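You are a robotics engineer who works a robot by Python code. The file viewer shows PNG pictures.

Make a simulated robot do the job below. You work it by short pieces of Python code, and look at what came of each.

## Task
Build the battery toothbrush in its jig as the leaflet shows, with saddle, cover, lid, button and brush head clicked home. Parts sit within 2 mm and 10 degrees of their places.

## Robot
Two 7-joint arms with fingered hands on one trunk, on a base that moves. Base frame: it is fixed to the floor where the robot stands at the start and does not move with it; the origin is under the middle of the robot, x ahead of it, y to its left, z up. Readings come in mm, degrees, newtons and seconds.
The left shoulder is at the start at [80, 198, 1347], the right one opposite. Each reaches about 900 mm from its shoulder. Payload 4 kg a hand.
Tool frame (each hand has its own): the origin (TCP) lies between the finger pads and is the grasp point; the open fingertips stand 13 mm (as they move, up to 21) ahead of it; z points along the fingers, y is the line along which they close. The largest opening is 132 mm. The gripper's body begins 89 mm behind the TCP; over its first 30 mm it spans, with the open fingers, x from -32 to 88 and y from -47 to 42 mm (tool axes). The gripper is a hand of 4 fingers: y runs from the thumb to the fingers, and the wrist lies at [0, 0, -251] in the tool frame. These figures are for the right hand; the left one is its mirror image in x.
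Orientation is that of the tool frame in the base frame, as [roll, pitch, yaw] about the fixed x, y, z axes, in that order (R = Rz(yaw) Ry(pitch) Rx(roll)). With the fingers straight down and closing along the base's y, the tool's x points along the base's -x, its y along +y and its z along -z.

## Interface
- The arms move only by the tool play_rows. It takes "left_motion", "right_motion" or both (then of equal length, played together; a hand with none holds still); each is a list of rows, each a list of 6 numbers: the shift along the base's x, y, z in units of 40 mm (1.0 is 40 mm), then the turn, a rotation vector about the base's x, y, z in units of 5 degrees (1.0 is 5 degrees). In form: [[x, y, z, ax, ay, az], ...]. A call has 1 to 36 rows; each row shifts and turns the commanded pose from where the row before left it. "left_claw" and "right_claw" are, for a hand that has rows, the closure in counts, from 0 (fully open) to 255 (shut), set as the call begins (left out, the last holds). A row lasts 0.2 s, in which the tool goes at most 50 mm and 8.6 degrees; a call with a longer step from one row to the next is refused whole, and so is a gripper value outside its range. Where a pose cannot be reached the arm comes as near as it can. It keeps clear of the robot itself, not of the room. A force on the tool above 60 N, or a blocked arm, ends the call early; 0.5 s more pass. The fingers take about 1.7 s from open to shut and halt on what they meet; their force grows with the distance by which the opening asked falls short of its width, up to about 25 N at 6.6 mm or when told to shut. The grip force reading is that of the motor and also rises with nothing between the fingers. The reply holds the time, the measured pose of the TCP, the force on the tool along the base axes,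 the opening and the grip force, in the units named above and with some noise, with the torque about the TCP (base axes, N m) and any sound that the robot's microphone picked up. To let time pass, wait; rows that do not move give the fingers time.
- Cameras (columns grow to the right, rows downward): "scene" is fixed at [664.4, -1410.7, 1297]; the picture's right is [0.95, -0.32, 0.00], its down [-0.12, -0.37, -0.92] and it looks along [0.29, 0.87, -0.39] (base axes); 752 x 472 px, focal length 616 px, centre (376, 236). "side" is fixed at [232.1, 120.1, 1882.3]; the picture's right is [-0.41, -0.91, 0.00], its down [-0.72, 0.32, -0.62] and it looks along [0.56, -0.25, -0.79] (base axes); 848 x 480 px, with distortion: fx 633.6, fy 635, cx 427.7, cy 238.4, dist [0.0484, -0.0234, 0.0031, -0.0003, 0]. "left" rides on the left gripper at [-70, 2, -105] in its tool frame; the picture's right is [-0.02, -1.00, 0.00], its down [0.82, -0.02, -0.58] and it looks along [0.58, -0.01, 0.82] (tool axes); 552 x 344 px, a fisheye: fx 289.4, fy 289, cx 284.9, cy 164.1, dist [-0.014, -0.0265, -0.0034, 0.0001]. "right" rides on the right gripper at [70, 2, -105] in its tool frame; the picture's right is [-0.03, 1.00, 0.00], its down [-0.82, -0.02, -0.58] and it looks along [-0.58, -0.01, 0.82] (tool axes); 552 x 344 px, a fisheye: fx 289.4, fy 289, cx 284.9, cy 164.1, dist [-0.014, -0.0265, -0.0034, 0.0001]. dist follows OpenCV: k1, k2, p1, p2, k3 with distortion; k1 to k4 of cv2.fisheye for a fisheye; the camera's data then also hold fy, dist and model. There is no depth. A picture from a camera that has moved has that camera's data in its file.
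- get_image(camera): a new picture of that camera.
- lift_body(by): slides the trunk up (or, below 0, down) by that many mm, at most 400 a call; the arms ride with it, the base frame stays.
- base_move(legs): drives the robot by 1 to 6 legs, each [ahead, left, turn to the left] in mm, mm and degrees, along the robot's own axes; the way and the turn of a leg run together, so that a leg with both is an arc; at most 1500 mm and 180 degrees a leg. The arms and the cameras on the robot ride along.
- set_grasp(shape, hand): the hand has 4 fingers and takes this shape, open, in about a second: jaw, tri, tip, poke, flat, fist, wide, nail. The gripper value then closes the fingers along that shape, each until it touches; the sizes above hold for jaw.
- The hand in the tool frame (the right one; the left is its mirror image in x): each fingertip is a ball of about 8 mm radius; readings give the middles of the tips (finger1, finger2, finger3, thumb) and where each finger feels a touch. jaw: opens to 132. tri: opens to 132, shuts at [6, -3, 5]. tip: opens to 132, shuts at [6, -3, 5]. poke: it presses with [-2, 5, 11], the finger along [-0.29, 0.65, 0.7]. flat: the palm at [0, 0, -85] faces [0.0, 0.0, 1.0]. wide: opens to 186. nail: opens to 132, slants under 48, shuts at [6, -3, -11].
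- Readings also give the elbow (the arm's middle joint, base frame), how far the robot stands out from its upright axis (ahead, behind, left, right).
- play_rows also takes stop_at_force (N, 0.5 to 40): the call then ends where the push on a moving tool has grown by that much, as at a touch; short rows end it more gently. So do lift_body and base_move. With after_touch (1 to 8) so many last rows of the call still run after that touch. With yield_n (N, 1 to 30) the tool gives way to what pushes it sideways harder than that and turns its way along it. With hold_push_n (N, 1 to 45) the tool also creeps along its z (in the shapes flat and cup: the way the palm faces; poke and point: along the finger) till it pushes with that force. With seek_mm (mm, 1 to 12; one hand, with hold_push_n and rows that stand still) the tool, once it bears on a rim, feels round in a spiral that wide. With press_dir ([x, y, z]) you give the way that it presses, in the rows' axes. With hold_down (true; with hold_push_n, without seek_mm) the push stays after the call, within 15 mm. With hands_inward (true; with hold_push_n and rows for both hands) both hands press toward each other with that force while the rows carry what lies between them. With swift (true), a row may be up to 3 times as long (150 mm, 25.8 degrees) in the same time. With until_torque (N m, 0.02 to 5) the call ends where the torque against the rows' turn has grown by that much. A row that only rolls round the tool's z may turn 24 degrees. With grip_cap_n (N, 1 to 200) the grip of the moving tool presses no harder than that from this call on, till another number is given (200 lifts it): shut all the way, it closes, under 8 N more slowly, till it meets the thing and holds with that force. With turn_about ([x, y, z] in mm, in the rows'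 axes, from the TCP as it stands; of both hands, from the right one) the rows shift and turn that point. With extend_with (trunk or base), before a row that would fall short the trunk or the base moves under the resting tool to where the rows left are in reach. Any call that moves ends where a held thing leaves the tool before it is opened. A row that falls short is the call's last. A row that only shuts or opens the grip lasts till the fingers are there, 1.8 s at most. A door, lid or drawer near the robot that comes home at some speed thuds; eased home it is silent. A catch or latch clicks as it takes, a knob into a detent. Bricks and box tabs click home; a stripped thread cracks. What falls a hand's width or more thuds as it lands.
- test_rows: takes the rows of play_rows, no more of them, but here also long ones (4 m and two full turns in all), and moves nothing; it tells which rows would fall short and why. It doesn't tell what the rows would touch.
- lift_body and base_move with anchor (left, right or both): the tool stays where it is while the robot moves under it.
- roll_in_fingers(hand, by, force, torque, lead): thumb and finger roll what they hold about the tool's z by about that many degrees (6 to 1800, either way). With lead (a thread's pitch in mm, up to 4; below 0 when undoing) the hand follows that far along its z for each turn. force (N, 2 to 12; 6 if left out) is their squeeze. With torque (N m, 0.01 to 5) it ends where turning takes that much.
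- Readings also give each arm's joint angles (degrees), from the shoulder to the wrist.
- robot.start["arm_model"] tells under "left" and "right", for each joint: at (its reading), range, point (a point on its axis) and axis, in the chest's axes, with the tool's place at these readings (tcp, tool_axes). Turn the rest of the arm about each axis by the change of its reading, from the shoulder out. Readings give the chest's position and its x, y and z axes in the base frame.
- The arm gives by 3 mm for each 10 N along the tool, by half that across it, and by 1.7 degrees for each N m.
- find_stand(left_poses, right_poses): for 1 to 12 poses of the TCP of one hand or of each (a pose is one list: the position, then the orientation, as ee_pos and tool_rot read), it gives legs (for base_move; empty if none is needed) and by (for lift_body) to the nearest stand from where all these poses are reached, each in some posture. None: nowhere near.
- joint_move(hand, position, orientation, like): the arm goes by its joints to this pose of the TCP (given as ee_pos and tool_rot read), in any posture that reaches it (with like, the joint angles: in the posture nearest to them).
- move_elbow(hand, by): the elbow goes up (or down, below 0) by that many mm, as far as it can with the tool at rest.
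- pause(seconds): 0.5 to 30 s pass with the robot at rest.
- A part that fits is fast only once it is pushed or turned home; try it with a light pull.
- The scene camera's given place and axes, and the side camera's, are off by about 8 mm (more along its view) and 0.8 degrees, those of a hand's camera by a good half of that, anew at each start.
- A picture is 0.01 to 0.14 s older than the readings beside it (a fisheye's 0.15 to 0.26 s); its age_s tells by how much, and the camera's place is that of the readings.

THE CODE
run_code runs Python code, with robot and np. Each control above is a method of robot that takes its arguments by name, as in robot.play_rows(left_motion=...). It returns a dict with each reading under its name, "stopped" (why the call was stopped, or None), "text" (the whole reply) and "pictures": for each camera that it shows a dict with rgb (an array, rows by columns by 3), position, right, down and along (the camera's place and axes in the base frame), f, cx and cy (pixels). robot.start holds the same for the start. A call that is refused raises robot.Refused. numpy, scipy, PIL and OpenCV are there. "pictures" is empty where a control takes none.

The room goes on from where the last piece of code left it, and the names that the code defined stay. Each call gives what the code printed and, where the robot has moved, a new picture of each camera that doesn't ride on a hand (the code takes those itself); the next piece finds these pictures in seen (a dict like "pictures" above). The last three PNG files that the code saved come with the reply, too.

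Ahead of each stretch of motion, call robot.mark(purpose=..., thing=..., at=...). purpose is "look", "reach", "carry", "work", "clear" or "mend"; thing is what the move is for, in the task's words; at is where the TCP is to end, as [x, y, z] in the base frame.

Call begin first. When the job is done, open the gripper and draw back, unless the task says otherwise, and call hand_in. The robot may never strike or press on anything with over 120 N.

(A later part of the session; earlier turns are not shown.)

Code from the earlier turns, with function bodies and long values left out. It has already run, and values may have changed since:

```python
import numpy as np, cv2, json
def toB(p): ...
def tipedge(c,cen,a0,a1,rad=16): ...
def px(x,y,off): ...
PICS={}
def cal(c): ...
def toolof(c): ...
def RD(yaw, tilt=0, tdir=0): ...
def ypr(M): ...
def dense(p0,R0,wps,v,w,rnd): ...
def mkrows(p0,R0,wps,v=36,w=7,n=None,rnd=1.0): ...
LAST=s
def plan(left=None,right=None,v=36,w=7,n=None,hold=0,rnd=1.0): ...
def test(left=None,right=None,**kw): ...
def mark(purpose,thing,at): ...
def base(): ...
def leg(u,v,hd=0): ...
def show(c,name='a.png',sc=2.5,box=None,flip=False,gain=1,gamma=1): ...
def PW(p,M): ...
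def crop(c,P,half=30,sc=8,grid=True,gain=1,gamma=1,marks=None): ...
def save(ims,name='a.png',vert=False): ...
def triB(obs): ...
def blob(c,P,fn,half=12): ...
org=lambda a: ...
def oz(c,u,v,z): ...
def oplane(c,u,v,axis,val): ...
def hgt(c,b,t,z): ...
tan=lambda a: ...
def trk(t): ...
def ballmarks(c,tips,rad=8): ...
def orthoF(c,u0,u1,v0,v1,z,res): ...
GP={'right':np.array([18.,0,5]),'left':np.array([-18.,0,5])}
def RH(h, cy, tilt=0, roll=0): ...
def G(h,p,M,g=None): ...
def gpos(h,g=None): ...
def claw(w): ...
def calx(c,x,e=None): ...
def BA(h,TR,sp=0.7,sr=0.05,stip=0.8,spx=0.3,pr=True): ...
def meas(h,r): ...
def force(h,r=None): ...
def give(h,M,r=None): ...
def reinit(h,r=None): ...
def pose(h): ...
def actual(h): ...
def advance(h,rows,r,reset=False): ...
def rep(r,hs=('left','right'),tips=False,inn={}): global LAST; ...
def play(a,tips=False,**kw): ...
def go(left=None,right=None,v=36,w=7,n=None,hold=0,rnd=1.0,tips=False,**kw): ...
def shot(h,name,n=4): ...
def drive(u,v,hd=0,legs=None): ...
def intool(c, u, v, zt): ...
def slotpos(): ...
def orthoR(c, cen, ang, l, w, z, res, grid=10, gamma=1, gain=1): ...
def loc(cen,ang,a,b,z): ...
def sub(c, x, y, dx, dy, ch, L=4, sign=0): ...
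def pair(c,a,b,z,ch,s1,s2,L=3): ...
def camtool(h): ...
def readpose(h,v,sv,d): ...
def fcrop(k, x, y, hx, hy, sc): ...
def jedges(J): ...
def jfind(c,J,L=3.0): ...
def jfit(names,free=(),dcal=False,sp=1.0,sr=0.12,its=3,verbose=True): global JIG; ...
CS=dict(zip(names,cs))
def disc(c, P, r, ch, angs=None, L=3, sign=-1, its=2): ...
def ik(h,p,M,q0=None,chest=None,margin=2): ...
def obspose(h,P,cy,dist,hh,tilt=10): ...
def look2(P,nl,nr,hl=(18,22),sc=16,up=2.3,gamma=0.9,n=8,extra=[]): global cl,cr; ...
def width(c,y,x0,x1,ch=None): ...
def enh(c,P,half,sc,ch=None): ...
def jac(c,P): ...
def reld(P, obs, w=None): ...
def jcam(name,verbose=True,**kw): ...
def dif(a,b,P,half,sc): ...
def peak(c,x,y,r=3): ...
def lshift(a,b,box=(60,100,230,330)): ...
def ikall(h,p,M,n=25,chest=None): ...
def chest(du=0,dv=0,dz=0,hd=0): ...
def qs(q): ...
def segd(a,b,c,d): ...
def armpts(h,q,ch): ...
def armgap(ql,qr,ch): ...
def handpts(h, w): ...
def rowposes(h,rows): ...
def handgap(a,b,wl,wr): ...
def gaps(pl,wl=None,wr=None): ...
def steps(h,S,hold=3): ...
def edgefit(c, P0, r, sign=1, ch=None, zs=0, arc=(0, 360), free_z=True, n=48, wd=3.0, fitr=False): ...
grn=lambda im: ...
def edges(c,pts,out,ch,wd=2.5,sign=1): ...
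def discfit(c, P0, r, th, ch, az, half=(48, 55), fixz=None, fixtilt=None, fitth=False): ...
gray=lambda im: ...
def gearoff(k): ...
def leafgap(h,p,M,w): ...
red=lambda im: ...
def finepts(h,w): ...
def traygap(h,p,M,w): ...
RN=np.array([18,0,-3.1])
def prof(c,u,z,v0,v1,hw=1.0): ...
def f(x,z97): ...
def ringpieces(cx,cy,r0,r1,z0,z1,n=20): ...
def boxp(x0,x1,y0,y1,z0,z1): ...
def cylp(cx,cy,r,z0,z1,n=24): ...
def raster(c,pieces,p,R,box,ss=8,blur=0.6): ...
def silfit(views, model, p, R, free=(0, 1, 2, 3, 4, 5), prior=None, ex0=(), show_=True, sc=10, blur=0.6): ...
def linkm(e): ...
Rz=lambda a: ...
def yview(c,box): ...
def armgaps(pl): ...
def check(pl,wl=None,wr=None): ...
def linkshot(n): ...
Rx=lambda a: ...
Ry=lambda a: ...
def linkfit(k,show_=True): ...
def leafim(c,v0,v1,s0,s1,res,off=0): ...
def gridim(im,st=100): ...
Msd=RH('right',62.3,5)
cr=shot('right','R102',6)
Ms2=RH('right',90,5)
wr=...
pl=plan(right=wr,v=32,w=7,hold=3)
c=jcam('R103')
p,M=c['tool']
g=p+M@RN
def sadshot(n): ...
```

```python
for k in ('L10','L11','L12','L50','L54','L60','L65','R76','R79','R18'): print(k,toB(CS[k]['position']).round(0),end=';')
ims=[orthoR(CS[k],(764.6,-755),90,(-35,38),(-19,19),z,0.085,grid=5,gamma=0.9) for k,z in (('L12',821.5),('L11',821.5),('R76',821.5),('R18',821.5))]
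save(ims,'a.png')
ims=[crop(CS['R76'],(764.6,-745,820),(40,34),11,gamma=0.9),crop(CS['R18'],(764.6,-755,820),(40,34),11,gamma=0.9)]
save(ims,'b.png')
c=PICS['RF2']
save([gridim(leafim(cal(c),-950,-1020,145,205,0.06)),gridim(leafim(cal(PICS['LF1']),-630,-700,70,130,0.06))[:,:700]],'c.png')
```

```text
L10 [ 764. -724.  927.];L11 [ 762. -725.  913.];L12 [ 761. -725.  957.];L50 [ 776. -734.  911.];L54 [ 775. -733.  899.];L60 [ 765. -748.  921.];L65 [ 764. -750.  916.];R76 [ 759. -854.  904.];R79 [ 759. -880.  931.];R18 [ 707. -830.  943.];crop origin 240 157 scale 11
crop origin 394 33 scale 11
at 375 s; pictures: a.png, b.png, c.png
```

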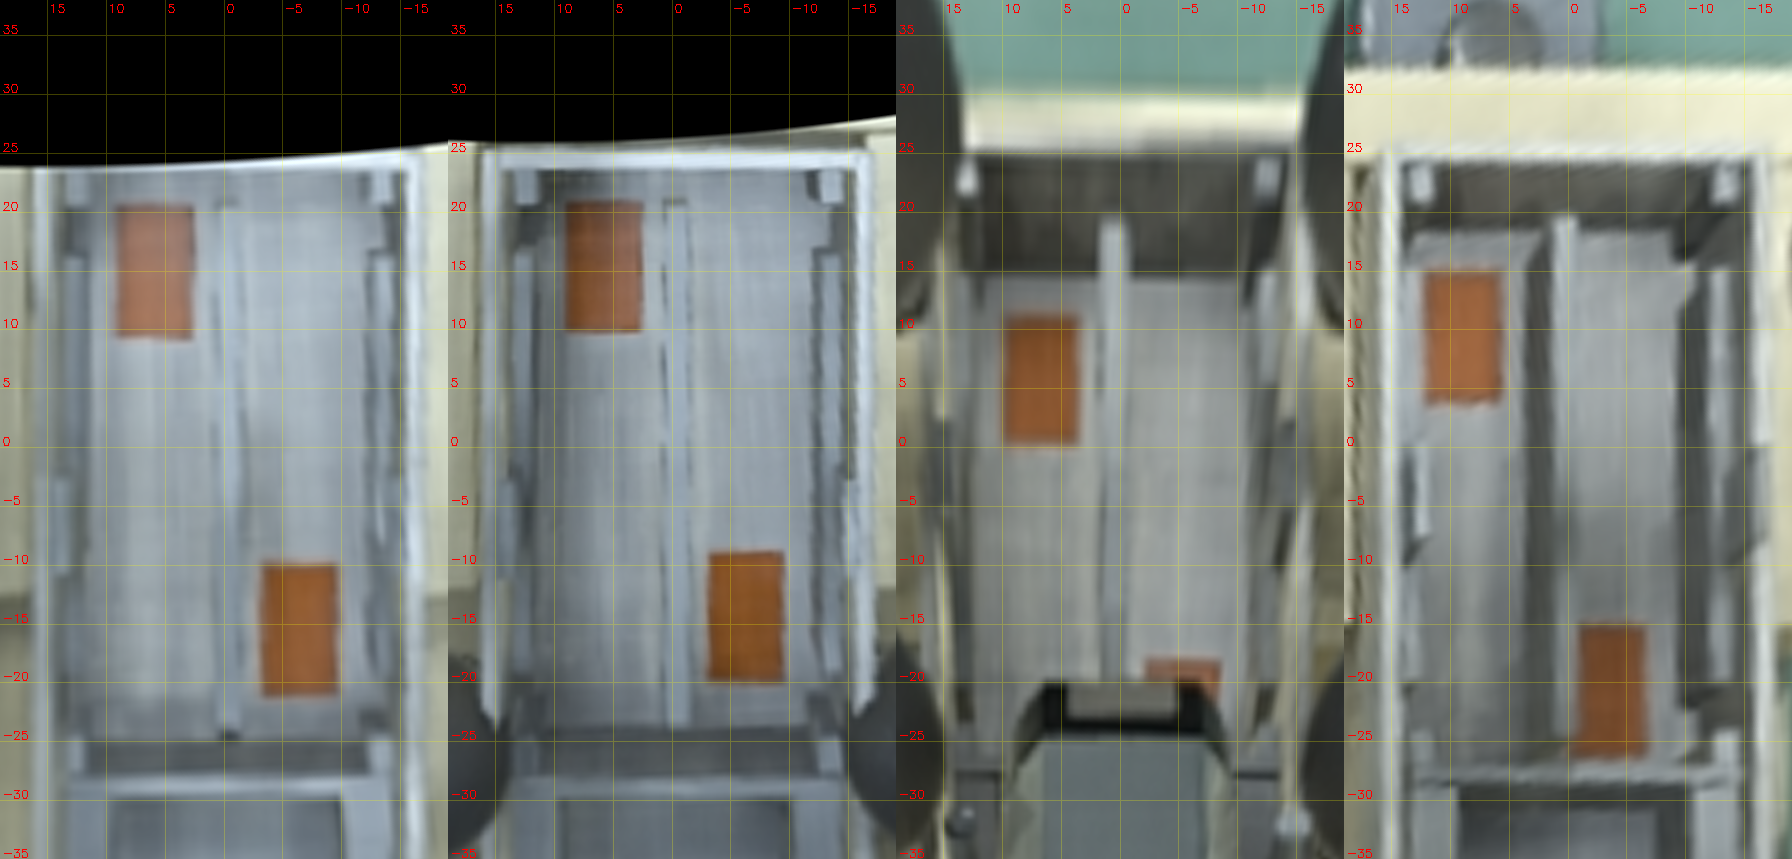

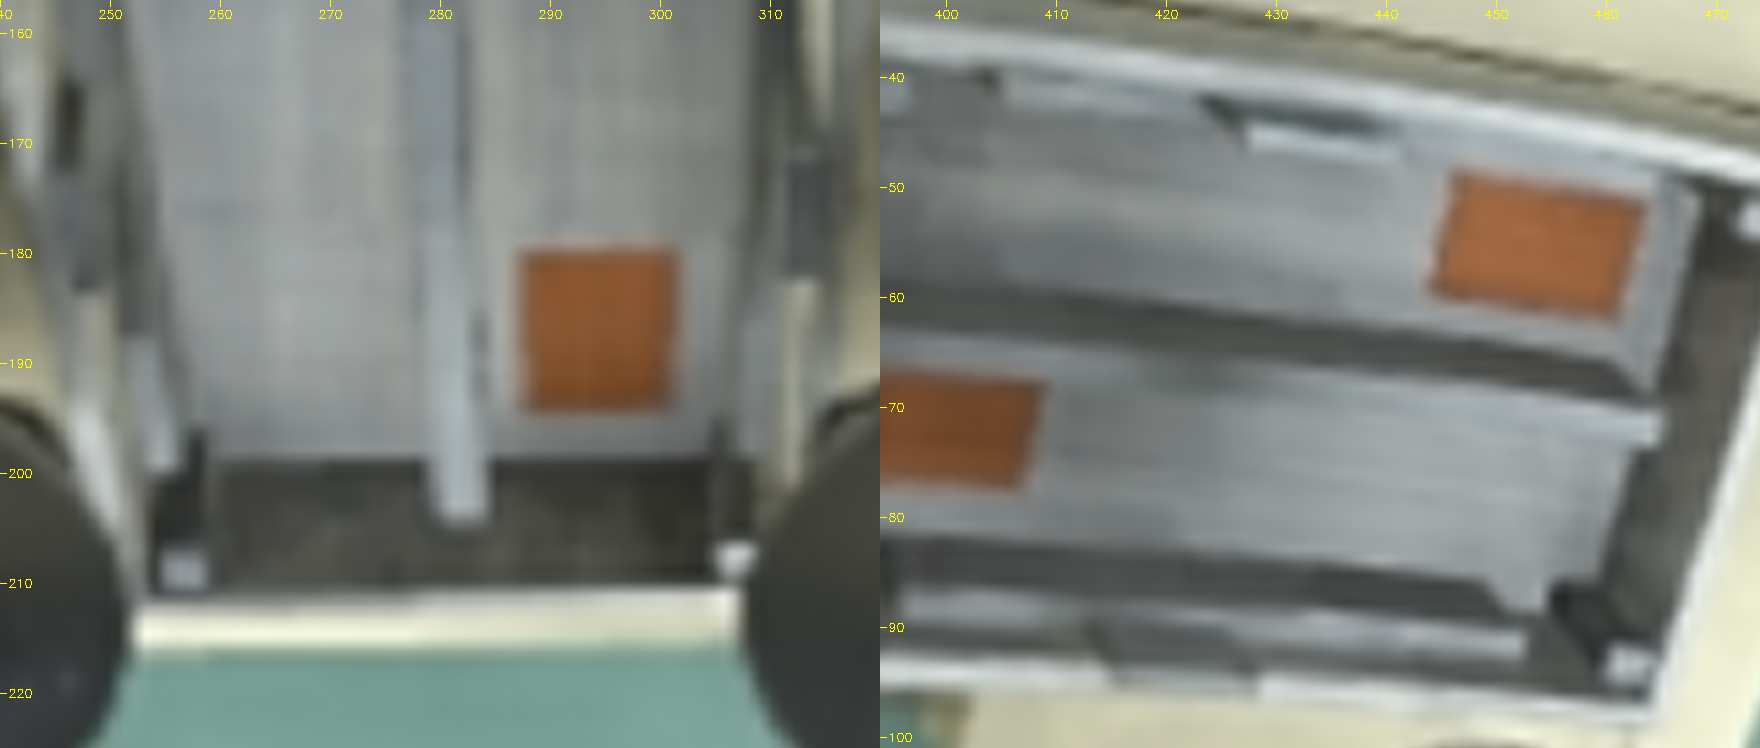

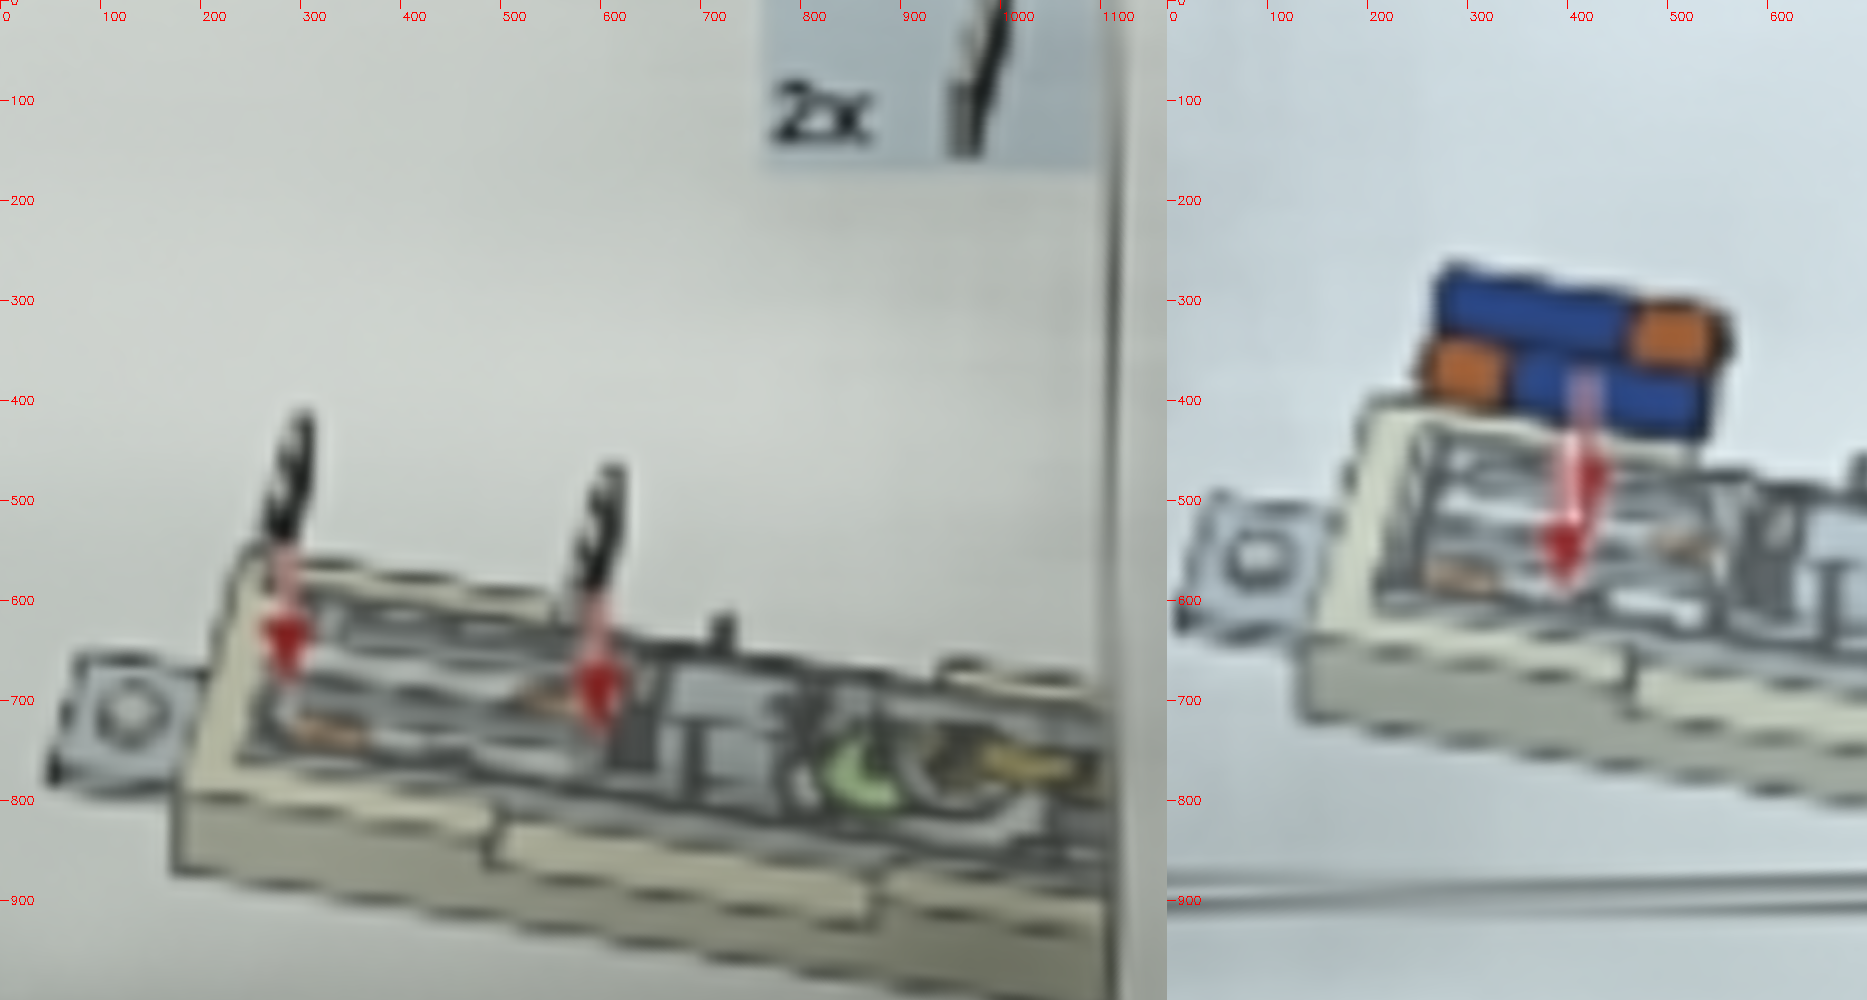

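```python
ims=[orthoR(cal(PICS[k]),(895,-1006),90,(-30,30),(-14,14),808.5,0.08,grid=5) for k in ('R100','R101','R73')]+[orthoR(cal(PICS[k]),(893.6,-683),90,(-30,30),(-8,8),811.5,0.08,grid=5) for k in ('L98','L99')]
save(ims,'a.png')
for k in ('R100','R101','R73','L98','L99'): print(k,toB(cal(PICS[k])['position']))
```

```text
R100 [  970.02 -1008.75   915.19]
R101 [  969.56 -1008.75   897.27]
R73 [  757.3  -1055.55   882.52]
L98 [ 892.54 -624.01  947.6 ]
L99 [ 892.89 -625.74  925.98]
at 375 s; pictures: a.png
```

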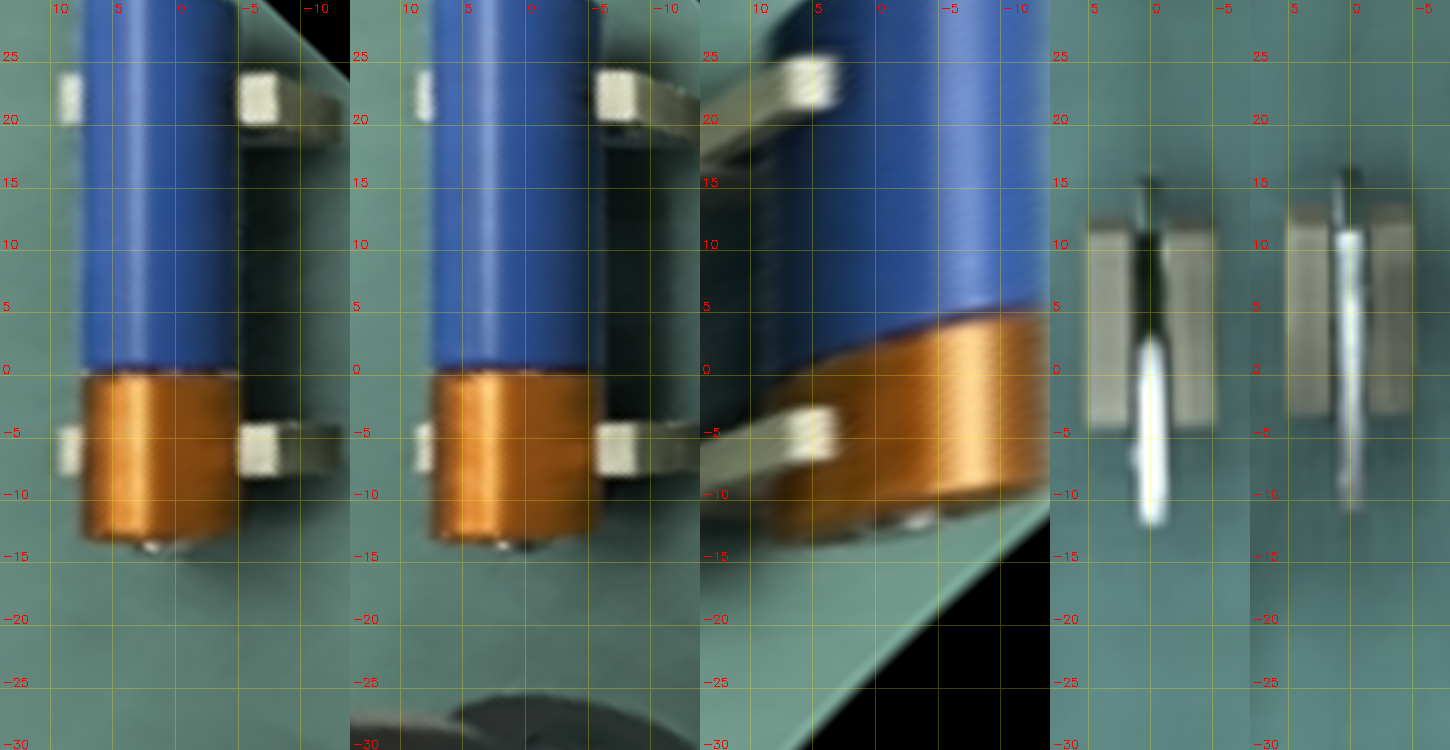

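```python
mark('clear','saddle',(764.5,-872.4,845))
reinit('right',LAST)
play(steps('right',[[0,0,0.5]],0),right_claw=claw(14))
B1=np.array([894.8,-998,810.]);Mb=RH('right',90,3);g=gpos('right')
CB=np.array([-18,-0.7,-11.]);C2=np.array([893.6,-682.6,812.5]);Mc=RH('left',180,2,0)
for rl in (-2,2):
    M=RH('left',180,2,rl);print(rl,(M@[0,1,0]).round(3))
wr=[G('right',g+[0,0,22],RH('right',90,3)),G('right',(800,-925,868),RH('right',90,2)),G('right',(880,-995,858),Mb),G('right',B1+[0,0,22],Mb)]
```

```text
t 375.9 stopped None []
  right G [ 764.31 -872.09  826.69] ypr [89.8  0.1 -4.8] inn [0.1, 0.4, -0.2] F [ 0.1 -0.1 -0.6] T [-0.03 -0.    0.  ] w 12.1 g 0.0 q [-18 -19  38  96 106 158 127] touch None
-2 [-0.   -1.   -0.04]
2 [-0.   -1.    0.04]
at 376 s; pictures: scene, side
```

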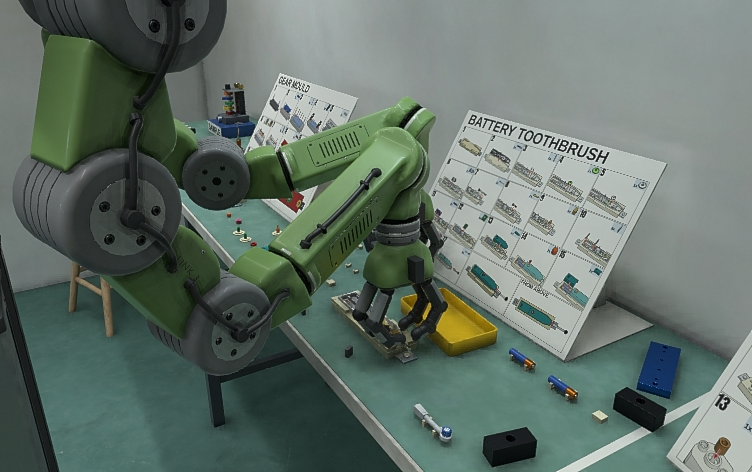

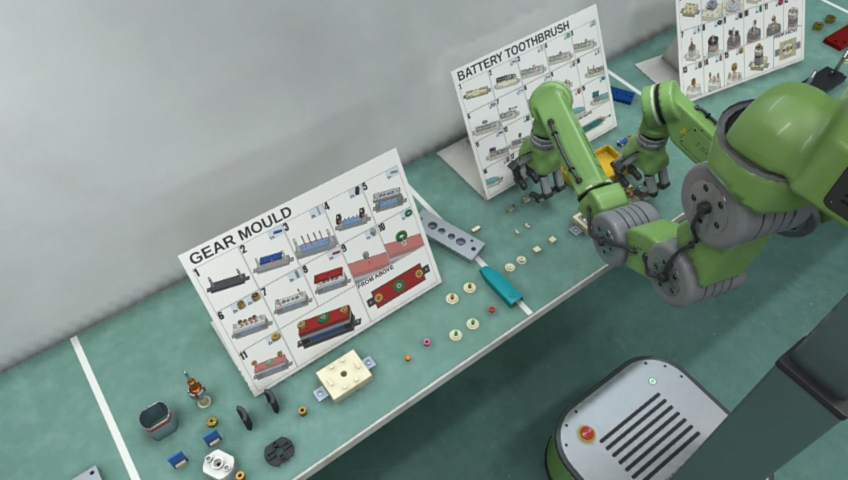

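```python
Mc=RH('left',180,2,-1.5)
wl=[G('left',(884,-682.5,830),RH('left',135,1)),G('left',(893.3,-682.6,824),Mc)]
pl=plan(left=wl,right=wr,v=30,w=7,hold=3);check(pl,23,15)
mark('reach','contact and battery',C2)
play(pl,left_claw=claw(23),right_claw=claw(17))
cl=shot('left','L100',6);cr=shot('right','R105',6)
save([cv2.resize(cl['rgb'],None,fx=2.6,fy=2.6,interpolation=cv2.INTER_CUBIC)],'a.png')
save([cv2.resize(cr['rgb'],None,fx=2.6,fy=2.6,interpolation=cv2.INTER_CUBIC)],'b.png')
save([orthoR(cl,C2,0,(-16,10),(-22,22),z,0.055,grid=5) for z in (812.5,803)],'c.png')
```

```text
18 rows; every row is in reach
 hands 101 arms (201, ' -14   11   27   71  126  137   52', '   4    4   35   72  121  143  118')
  left tray 45.9 leaf 15
  right tray 13.1 leaf 20
t 379.6 stopped None []
  left G [ 893.25 -682.11  824.01] ypr [-0.1  1.8  1.3] inn [-0.1, 0.7, -0.1] F [-0.3 -0.1  0.1] T [ 0.02 -0.05  0.  ] w 22.2 g 0.0 q [-14  12  25  72 126 137  51] touch None
  right G [ 895.52 -997.56  831.73] ypr [89.8 -0.1 -2.9] inn [1.0, 0.7, -0.5] F [ 0.2  0.  -0.2] T [-0.04 -0.02 -0.01] w 16.0 g 0.1 q [  4   5  31  75 120 144 118] touch None
at 380 s; pictures: scene, side, a.png, b.png, c.png
```

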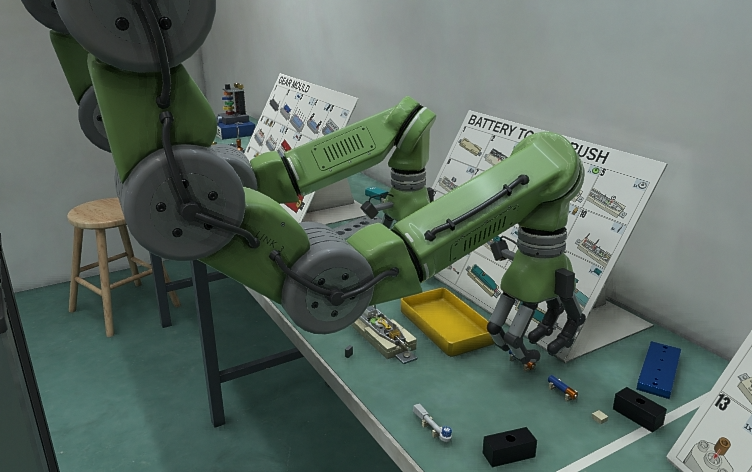

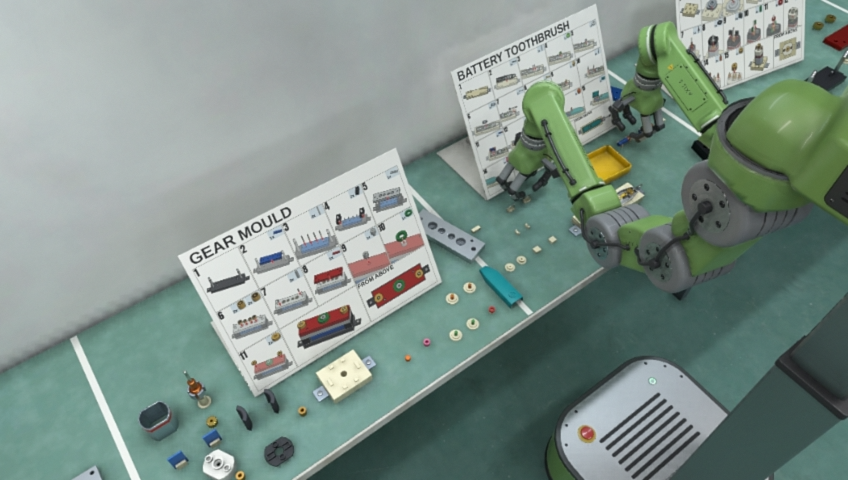

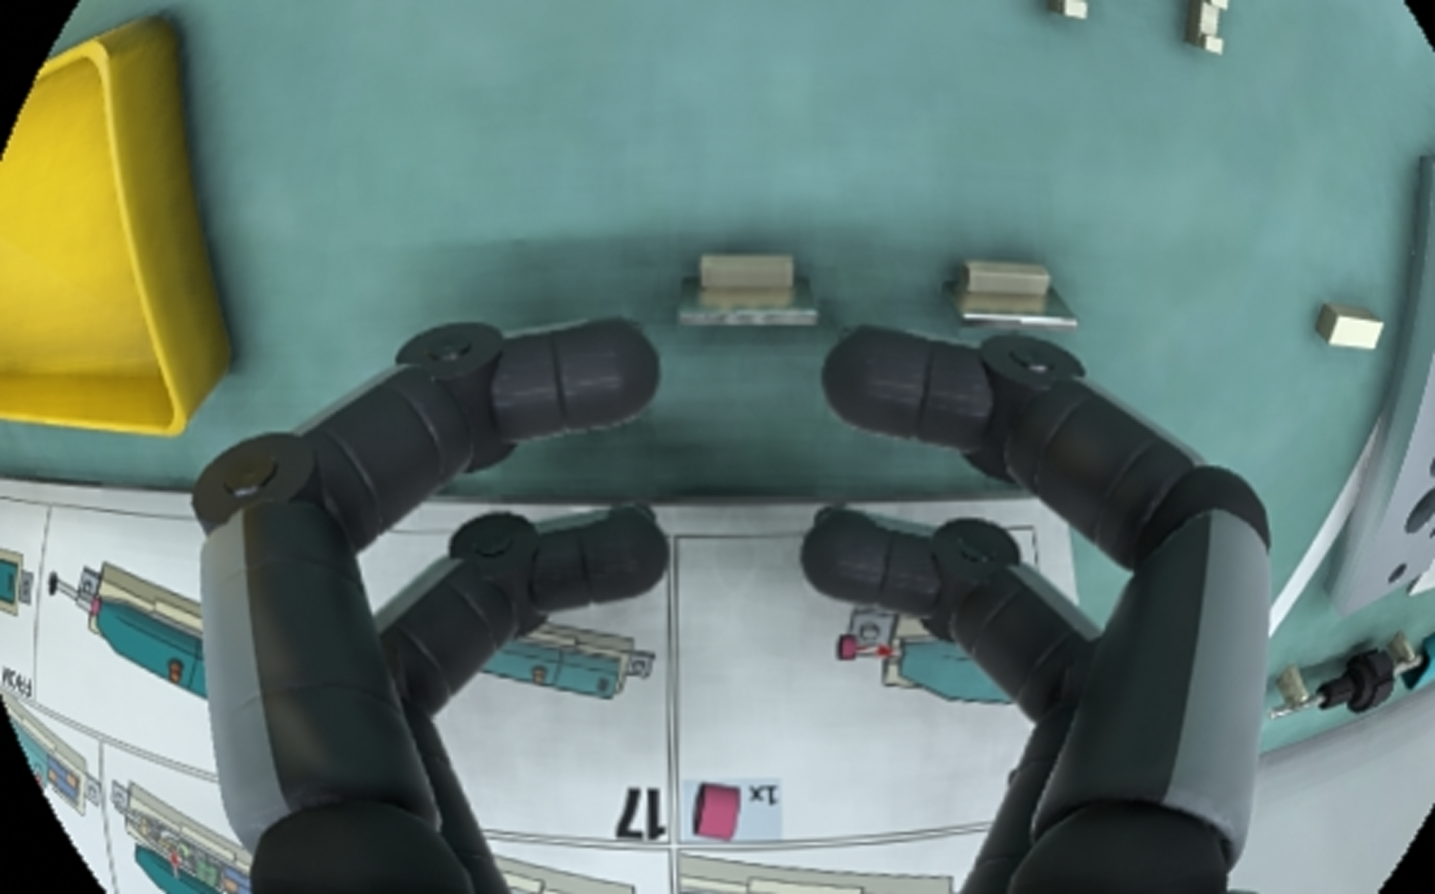

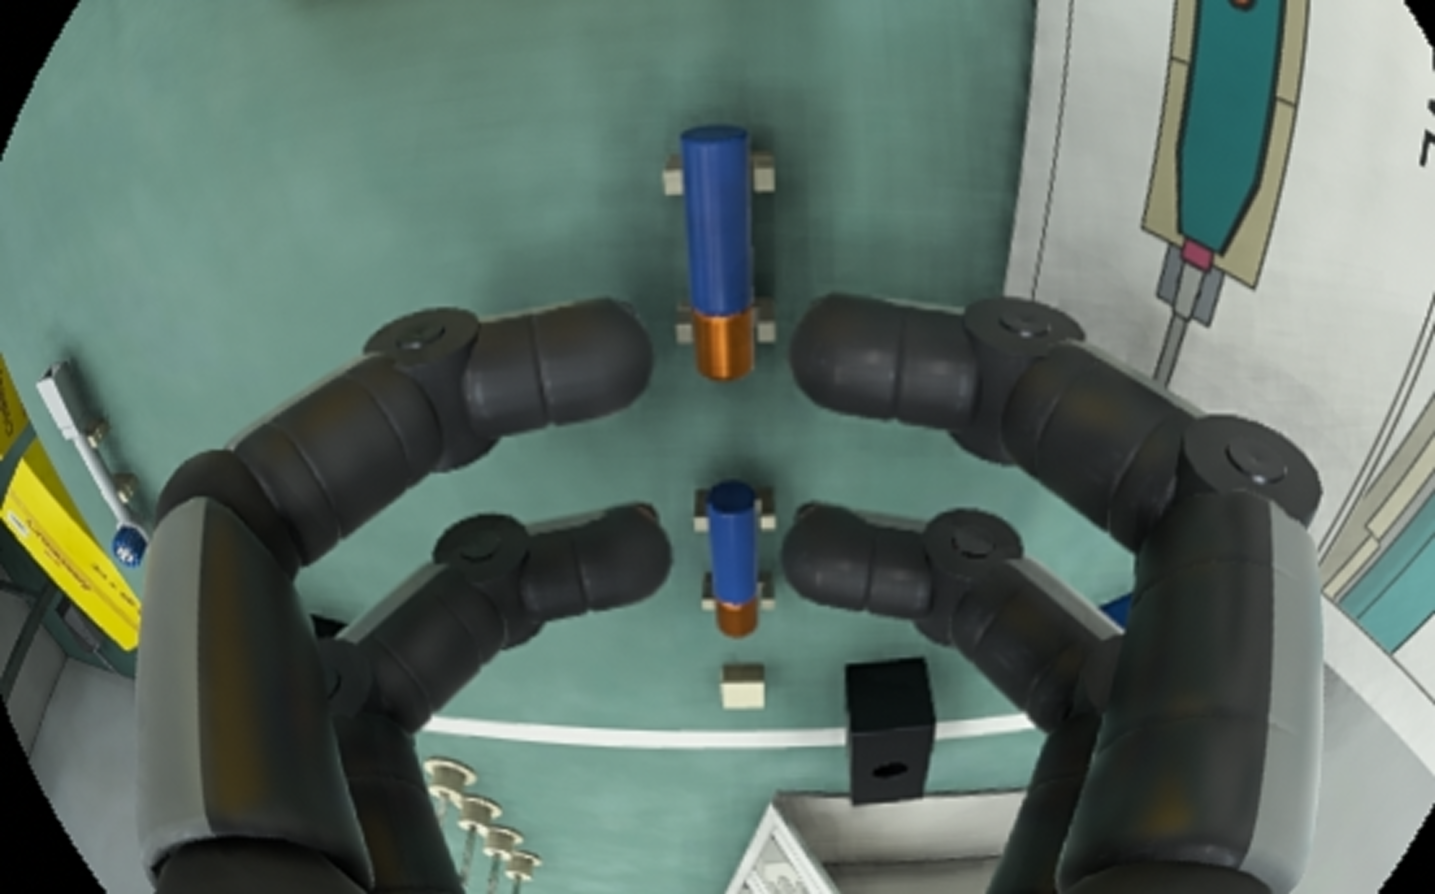

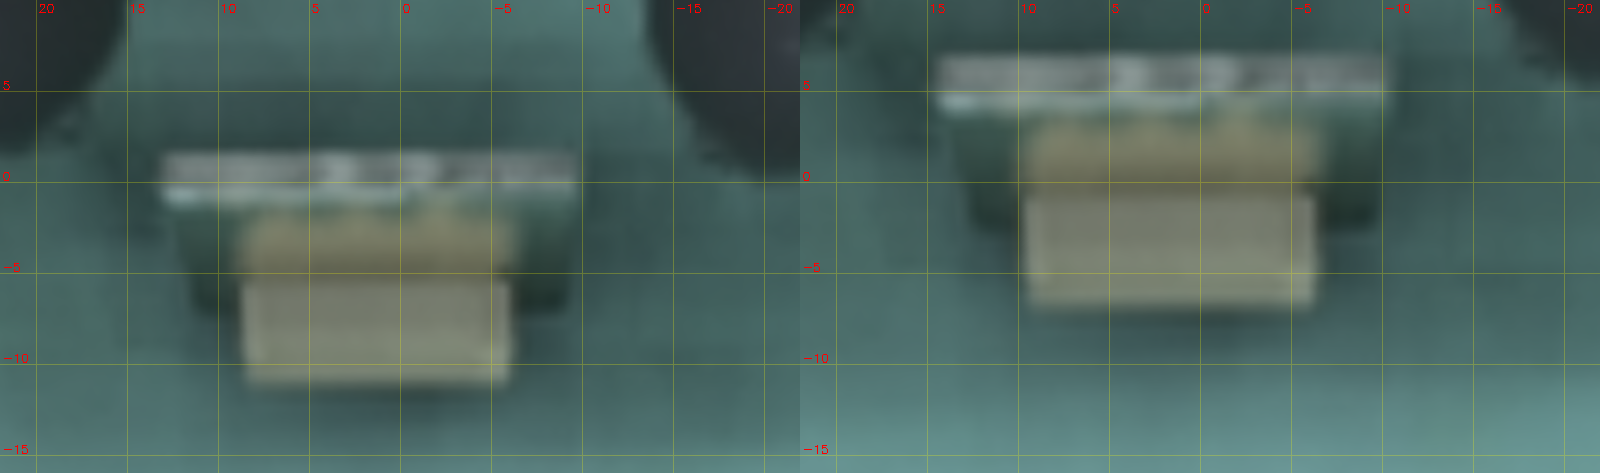

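```python
cr=cal(PICS['R105'])
im0=orthoR(cr,B1,90,(-28,28),(-12,12),810,0.07,grid=5)
save([im0],'b.png')
pl=plan(left=[G('left',(893.7,-680.9,810.3),Mc)],right=[G('right',(895.2,-997.8,812),Mb)],v=6,hold=3)
play(pl)
cl=shot('left','L101',6);cr=shot('right','R106',6);g=gpos('left')
save([orthoR(cl,g,0,(-14,10),(-22,22),z,0.055,grid=5) for z in (812.5,800)],'a.png')
save([im0,orthoR(cr,B1,90,(-28,28),(-12,12),810,0.07,grid=5)],'b.png')
```

```text
t 381.5 stopped None []
  left G [ 893.99 -681.27  810.62] ypr [-0.1  2.1  1.5] inn [0.7, -1.0, 0.9] F [0.1 0.4 0.2] T [-0.01  0.    0.03] w 22.3 g 0.0 q [-14  12  23  72 129 133  54] touch None
  right G [ 894.96 -998.29  811.87] ypr [90.1  0.1 -3. ] inn [-0.5, -1.2, -0.3] F [ 0.3  0.3 -0.2] T [ 0.01 -0.    0.01] w 16.0 g 0.1 q [  4   6  27  75 124 138 122] touch None
at 382 s; pictures: scene, side, a.png, b.png
```

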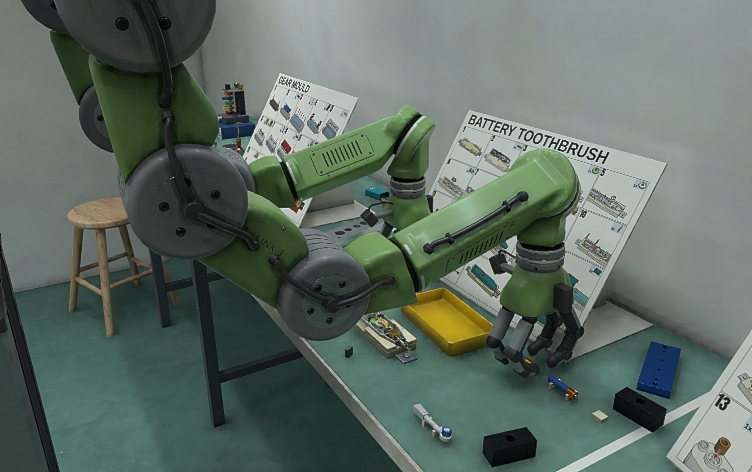

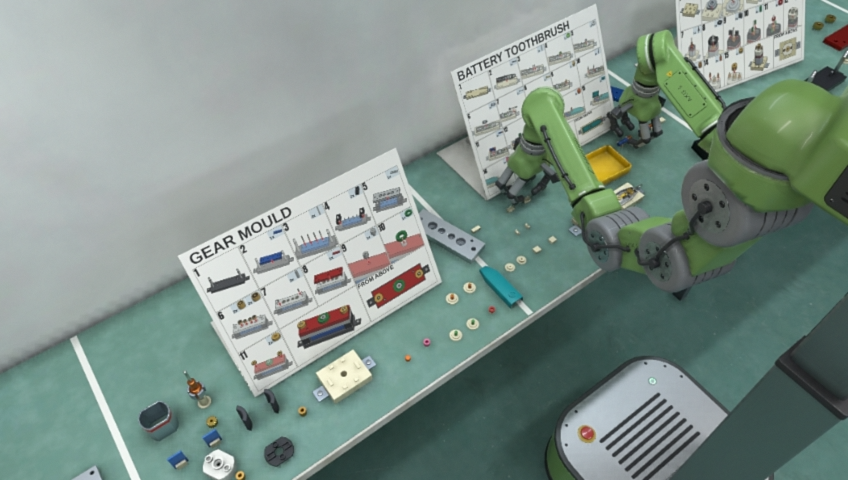

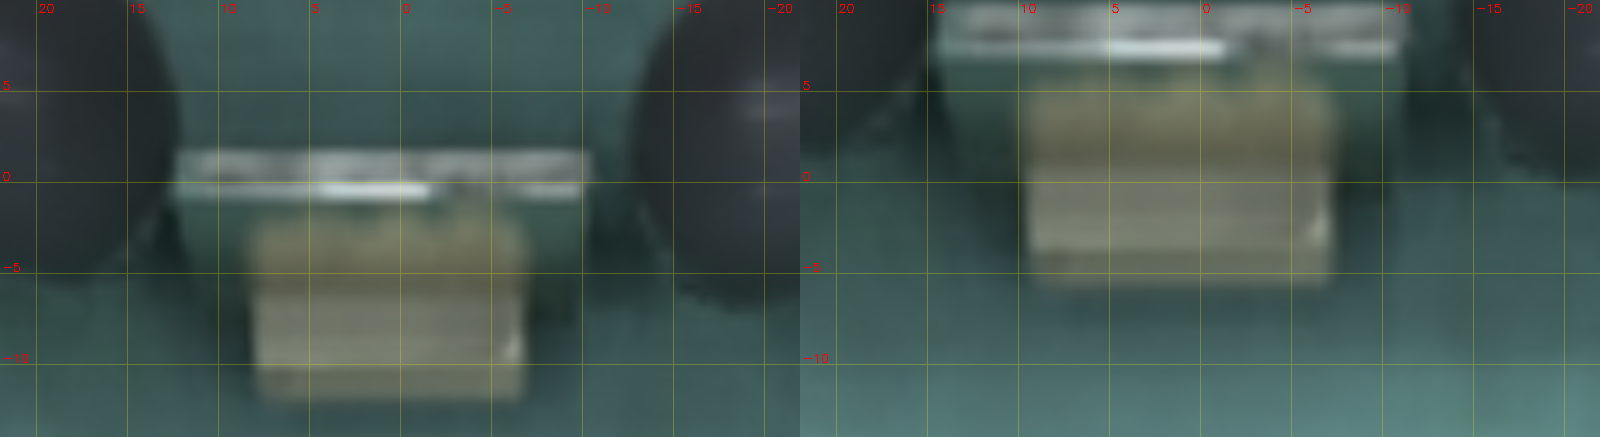

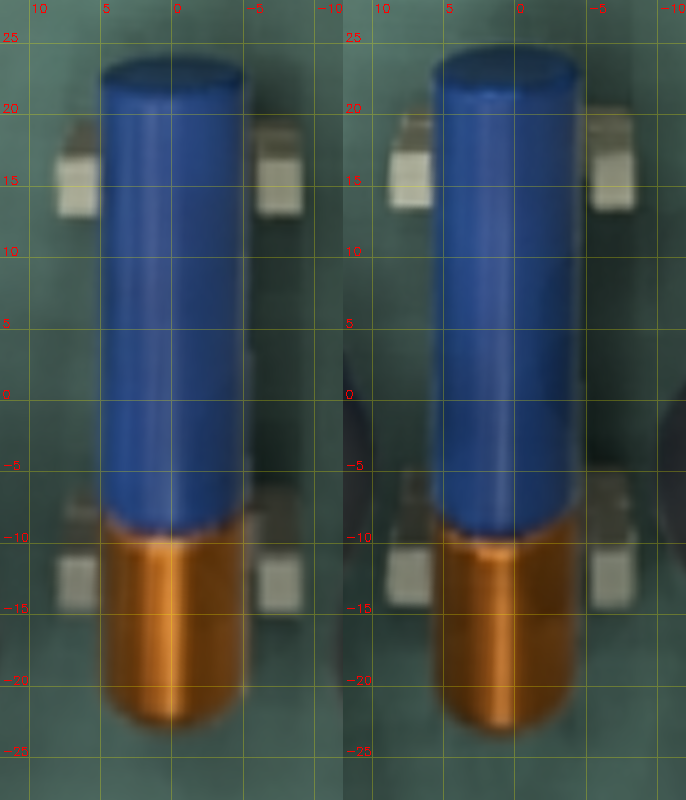

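```python
play(steps('left',[[0.6,1.1,-0.3]],0))
play(steps('left',[],5),left_claw=255,grip_cap_n=7,tips=True)
if LAST['left_grip_force']<4: play(steps('left',[],3),tips=True)
mark('carry','contact',(764.6,-732.9,840))
play(steps('left',[[0,0,3],[0,0,7]],2),tips=True)
cl=shot('left','L102',6);g=gpos('left')
save([orthoR(cl,g,0,(-14,10),(-22,22),z,0.055,grid=5) for z in (g[2]+2,g[2]-10.4)],'a.png')
```

```text
t 381.9 stopped None []
  left G [ 894.65 -680.16  810.25] ypr [-0.1  2.2  1.5] inn [0.2, 0.0, -0.2] F [ 0.3 -0.8  0.5] T [0.02 0.03 0.02] w 22.3 g 0.0 q [-14  12  22  72 129 133  54] touch None
t 383.6 stopped None []
  left G [ 894.65 -680.16  810.25] ypr [-0.1  2.2  1.5] inn [-0.2, -0.0, 0.5] F [ 0.  -0.1  1. ] T [0.05 0.06 0.04] w 9.1 g 7.3 q [-14  12  23  72 129 133  54] touch [[-18.6, 11.9, -3.5], None, None, [-17.9, -11.1, -4.9]]
   tips [[-17.6, 16.9, -11.3], [17.6, 7.6, -12.2], [17.6, -5.4, -10.9], [-18.4, -16.4, -11.2]]
t 384.6 stopped None []
  left G [ 894.39 -680.13  820.2 ] ypr [-0.1  2.2  1.5] inn [-1.1, 0.1, -0.2] F [-0.2  0.3  0.3] T [-0.01  0.01 -0.01] w 7.8 g 6.2 q [-14  12  24  73 127 136  52] touch [[-18.8, 12.5, -4.2], None, None, [-17.7, -11.2, -3.4]]
   tips [[-17.6, 16.9, -11.3], [18.1, 6.7, -12.0], [17.6, -5.4, -10.9], [-18.4, -16.4, -11.2]]
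at 385 s; pictures: scene, side, a.png
```

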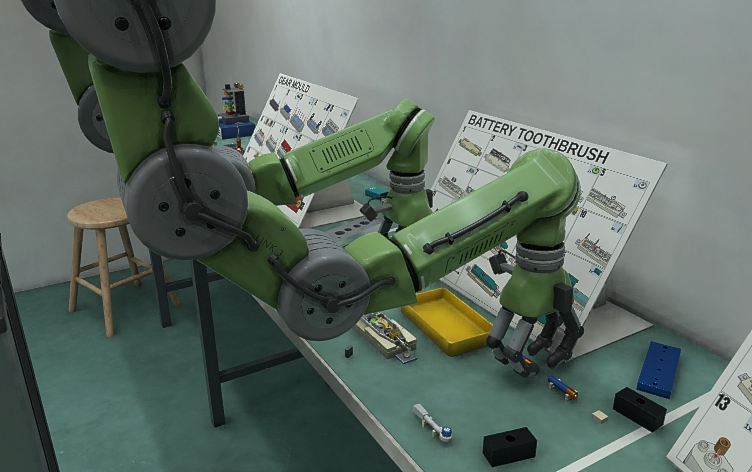

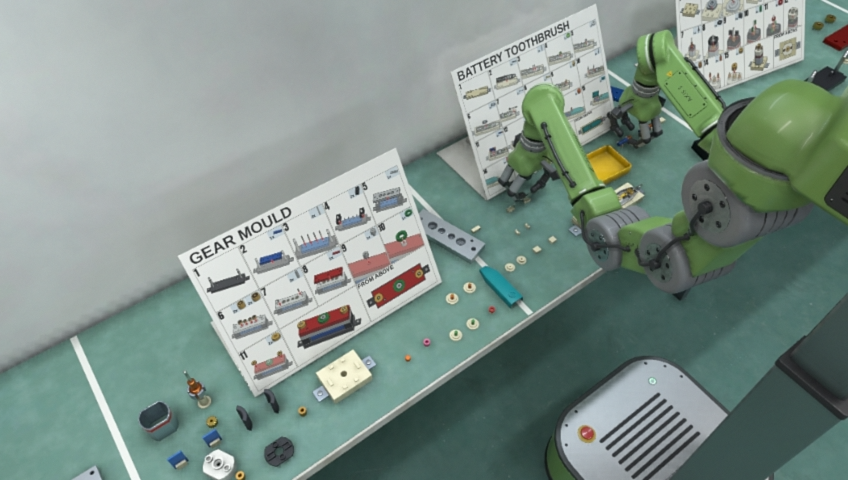

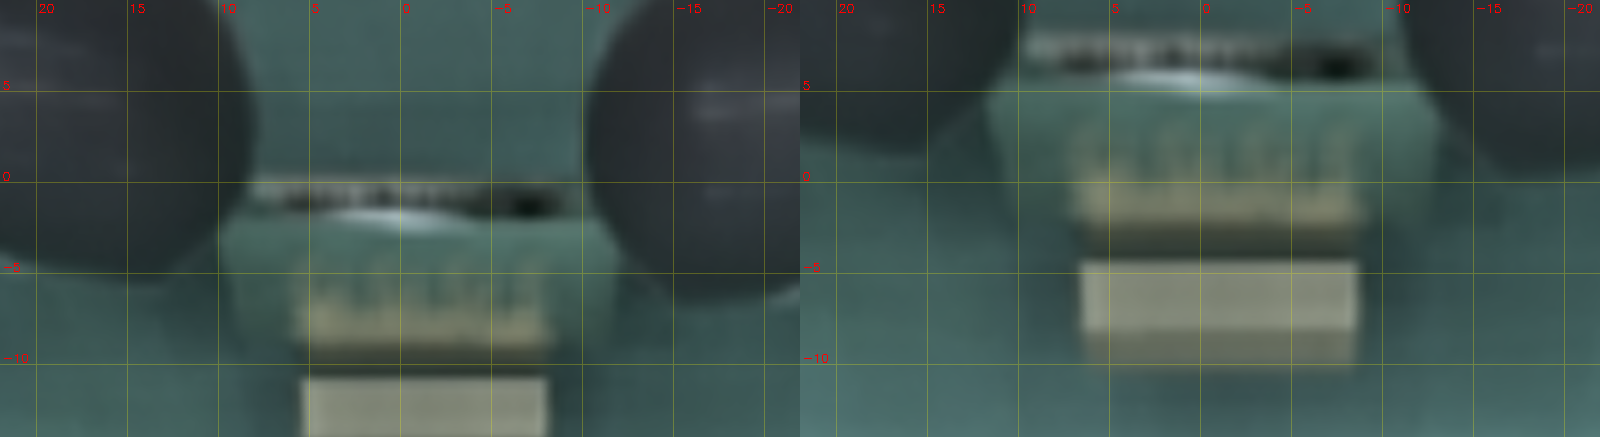

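```python
Mc2=Rz(-90)@Mc
wl=[G('left',(888,-682,842),Rz(-6)@Mc),G('left',(800,-720,856),Rz(-70)@Mc),G('left',(765.4,-733.9,848),Mc2),G('left',(765.4,-733.9,838),Mc2)]
pl=plan(left=wl,v=30,w=7.5,hold=3);check(pl,17,16)
play(pl,tips=True)
def conshot(n,vs,dz=(1.7,-10.7)):
    shot('left',n,8);c=jcam(n);p,M=c['tool'];g=p+M@GP['left'];print(g,ypr(M),toB(c['position']))
    save([orthoR(c,(764.6,vs),90,(-14,14),(-19,19),z,0.06,grid=5,gamma=0.9) for z in (g[2]+dz[0],g[2]+dz[1],822)],'a.png')
    save([cv2.resize(c['rgb'],None,fx=2.6,fy=2.6,interpolation=cv2.INTER_CUBIC)],'b.png');return c
c=conshot('L103',-733)
```

```text
18 rows; every row is in reach
 hands 157 arms (248, ' -29  -22   52   83  125  143  -27', '   4    6   27   75  124  139  122')
  left tray 30.6 leaf 22
t 388.3 stopped None []
  left G [ 765.78 -733.31  838.46] ypr [-90.2   1.6  -2. ] inn [0.5, 0.8, 0.6] F [0.3 0.1 0.1] T [-0.02 -0.01  0.01] w 7.5 g 6.5 q [-29 -22  52  84 123 146 -30] touch [[-20.6, 12.6, -3.0], None, None, [-19.8, -11.2, -4.3]]
   tips [[-17.7, 17.2, -9.7], [18.1, 6.7, -12.0], [17.6, -5.4, -10.9], [-18.7, -15.1, -10.0]]
L103 n 70 rms 0.18 dp [-0.03  0.11  1.34] dr [ 0.03 -0.19 -0.14]
[ 765.92 -733.16  839.77] [-90.34   1.78  -1.93] [ 762.18 -673.27  937.63]
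at 388 s; pictures: scene, side, a.png, b.png
```

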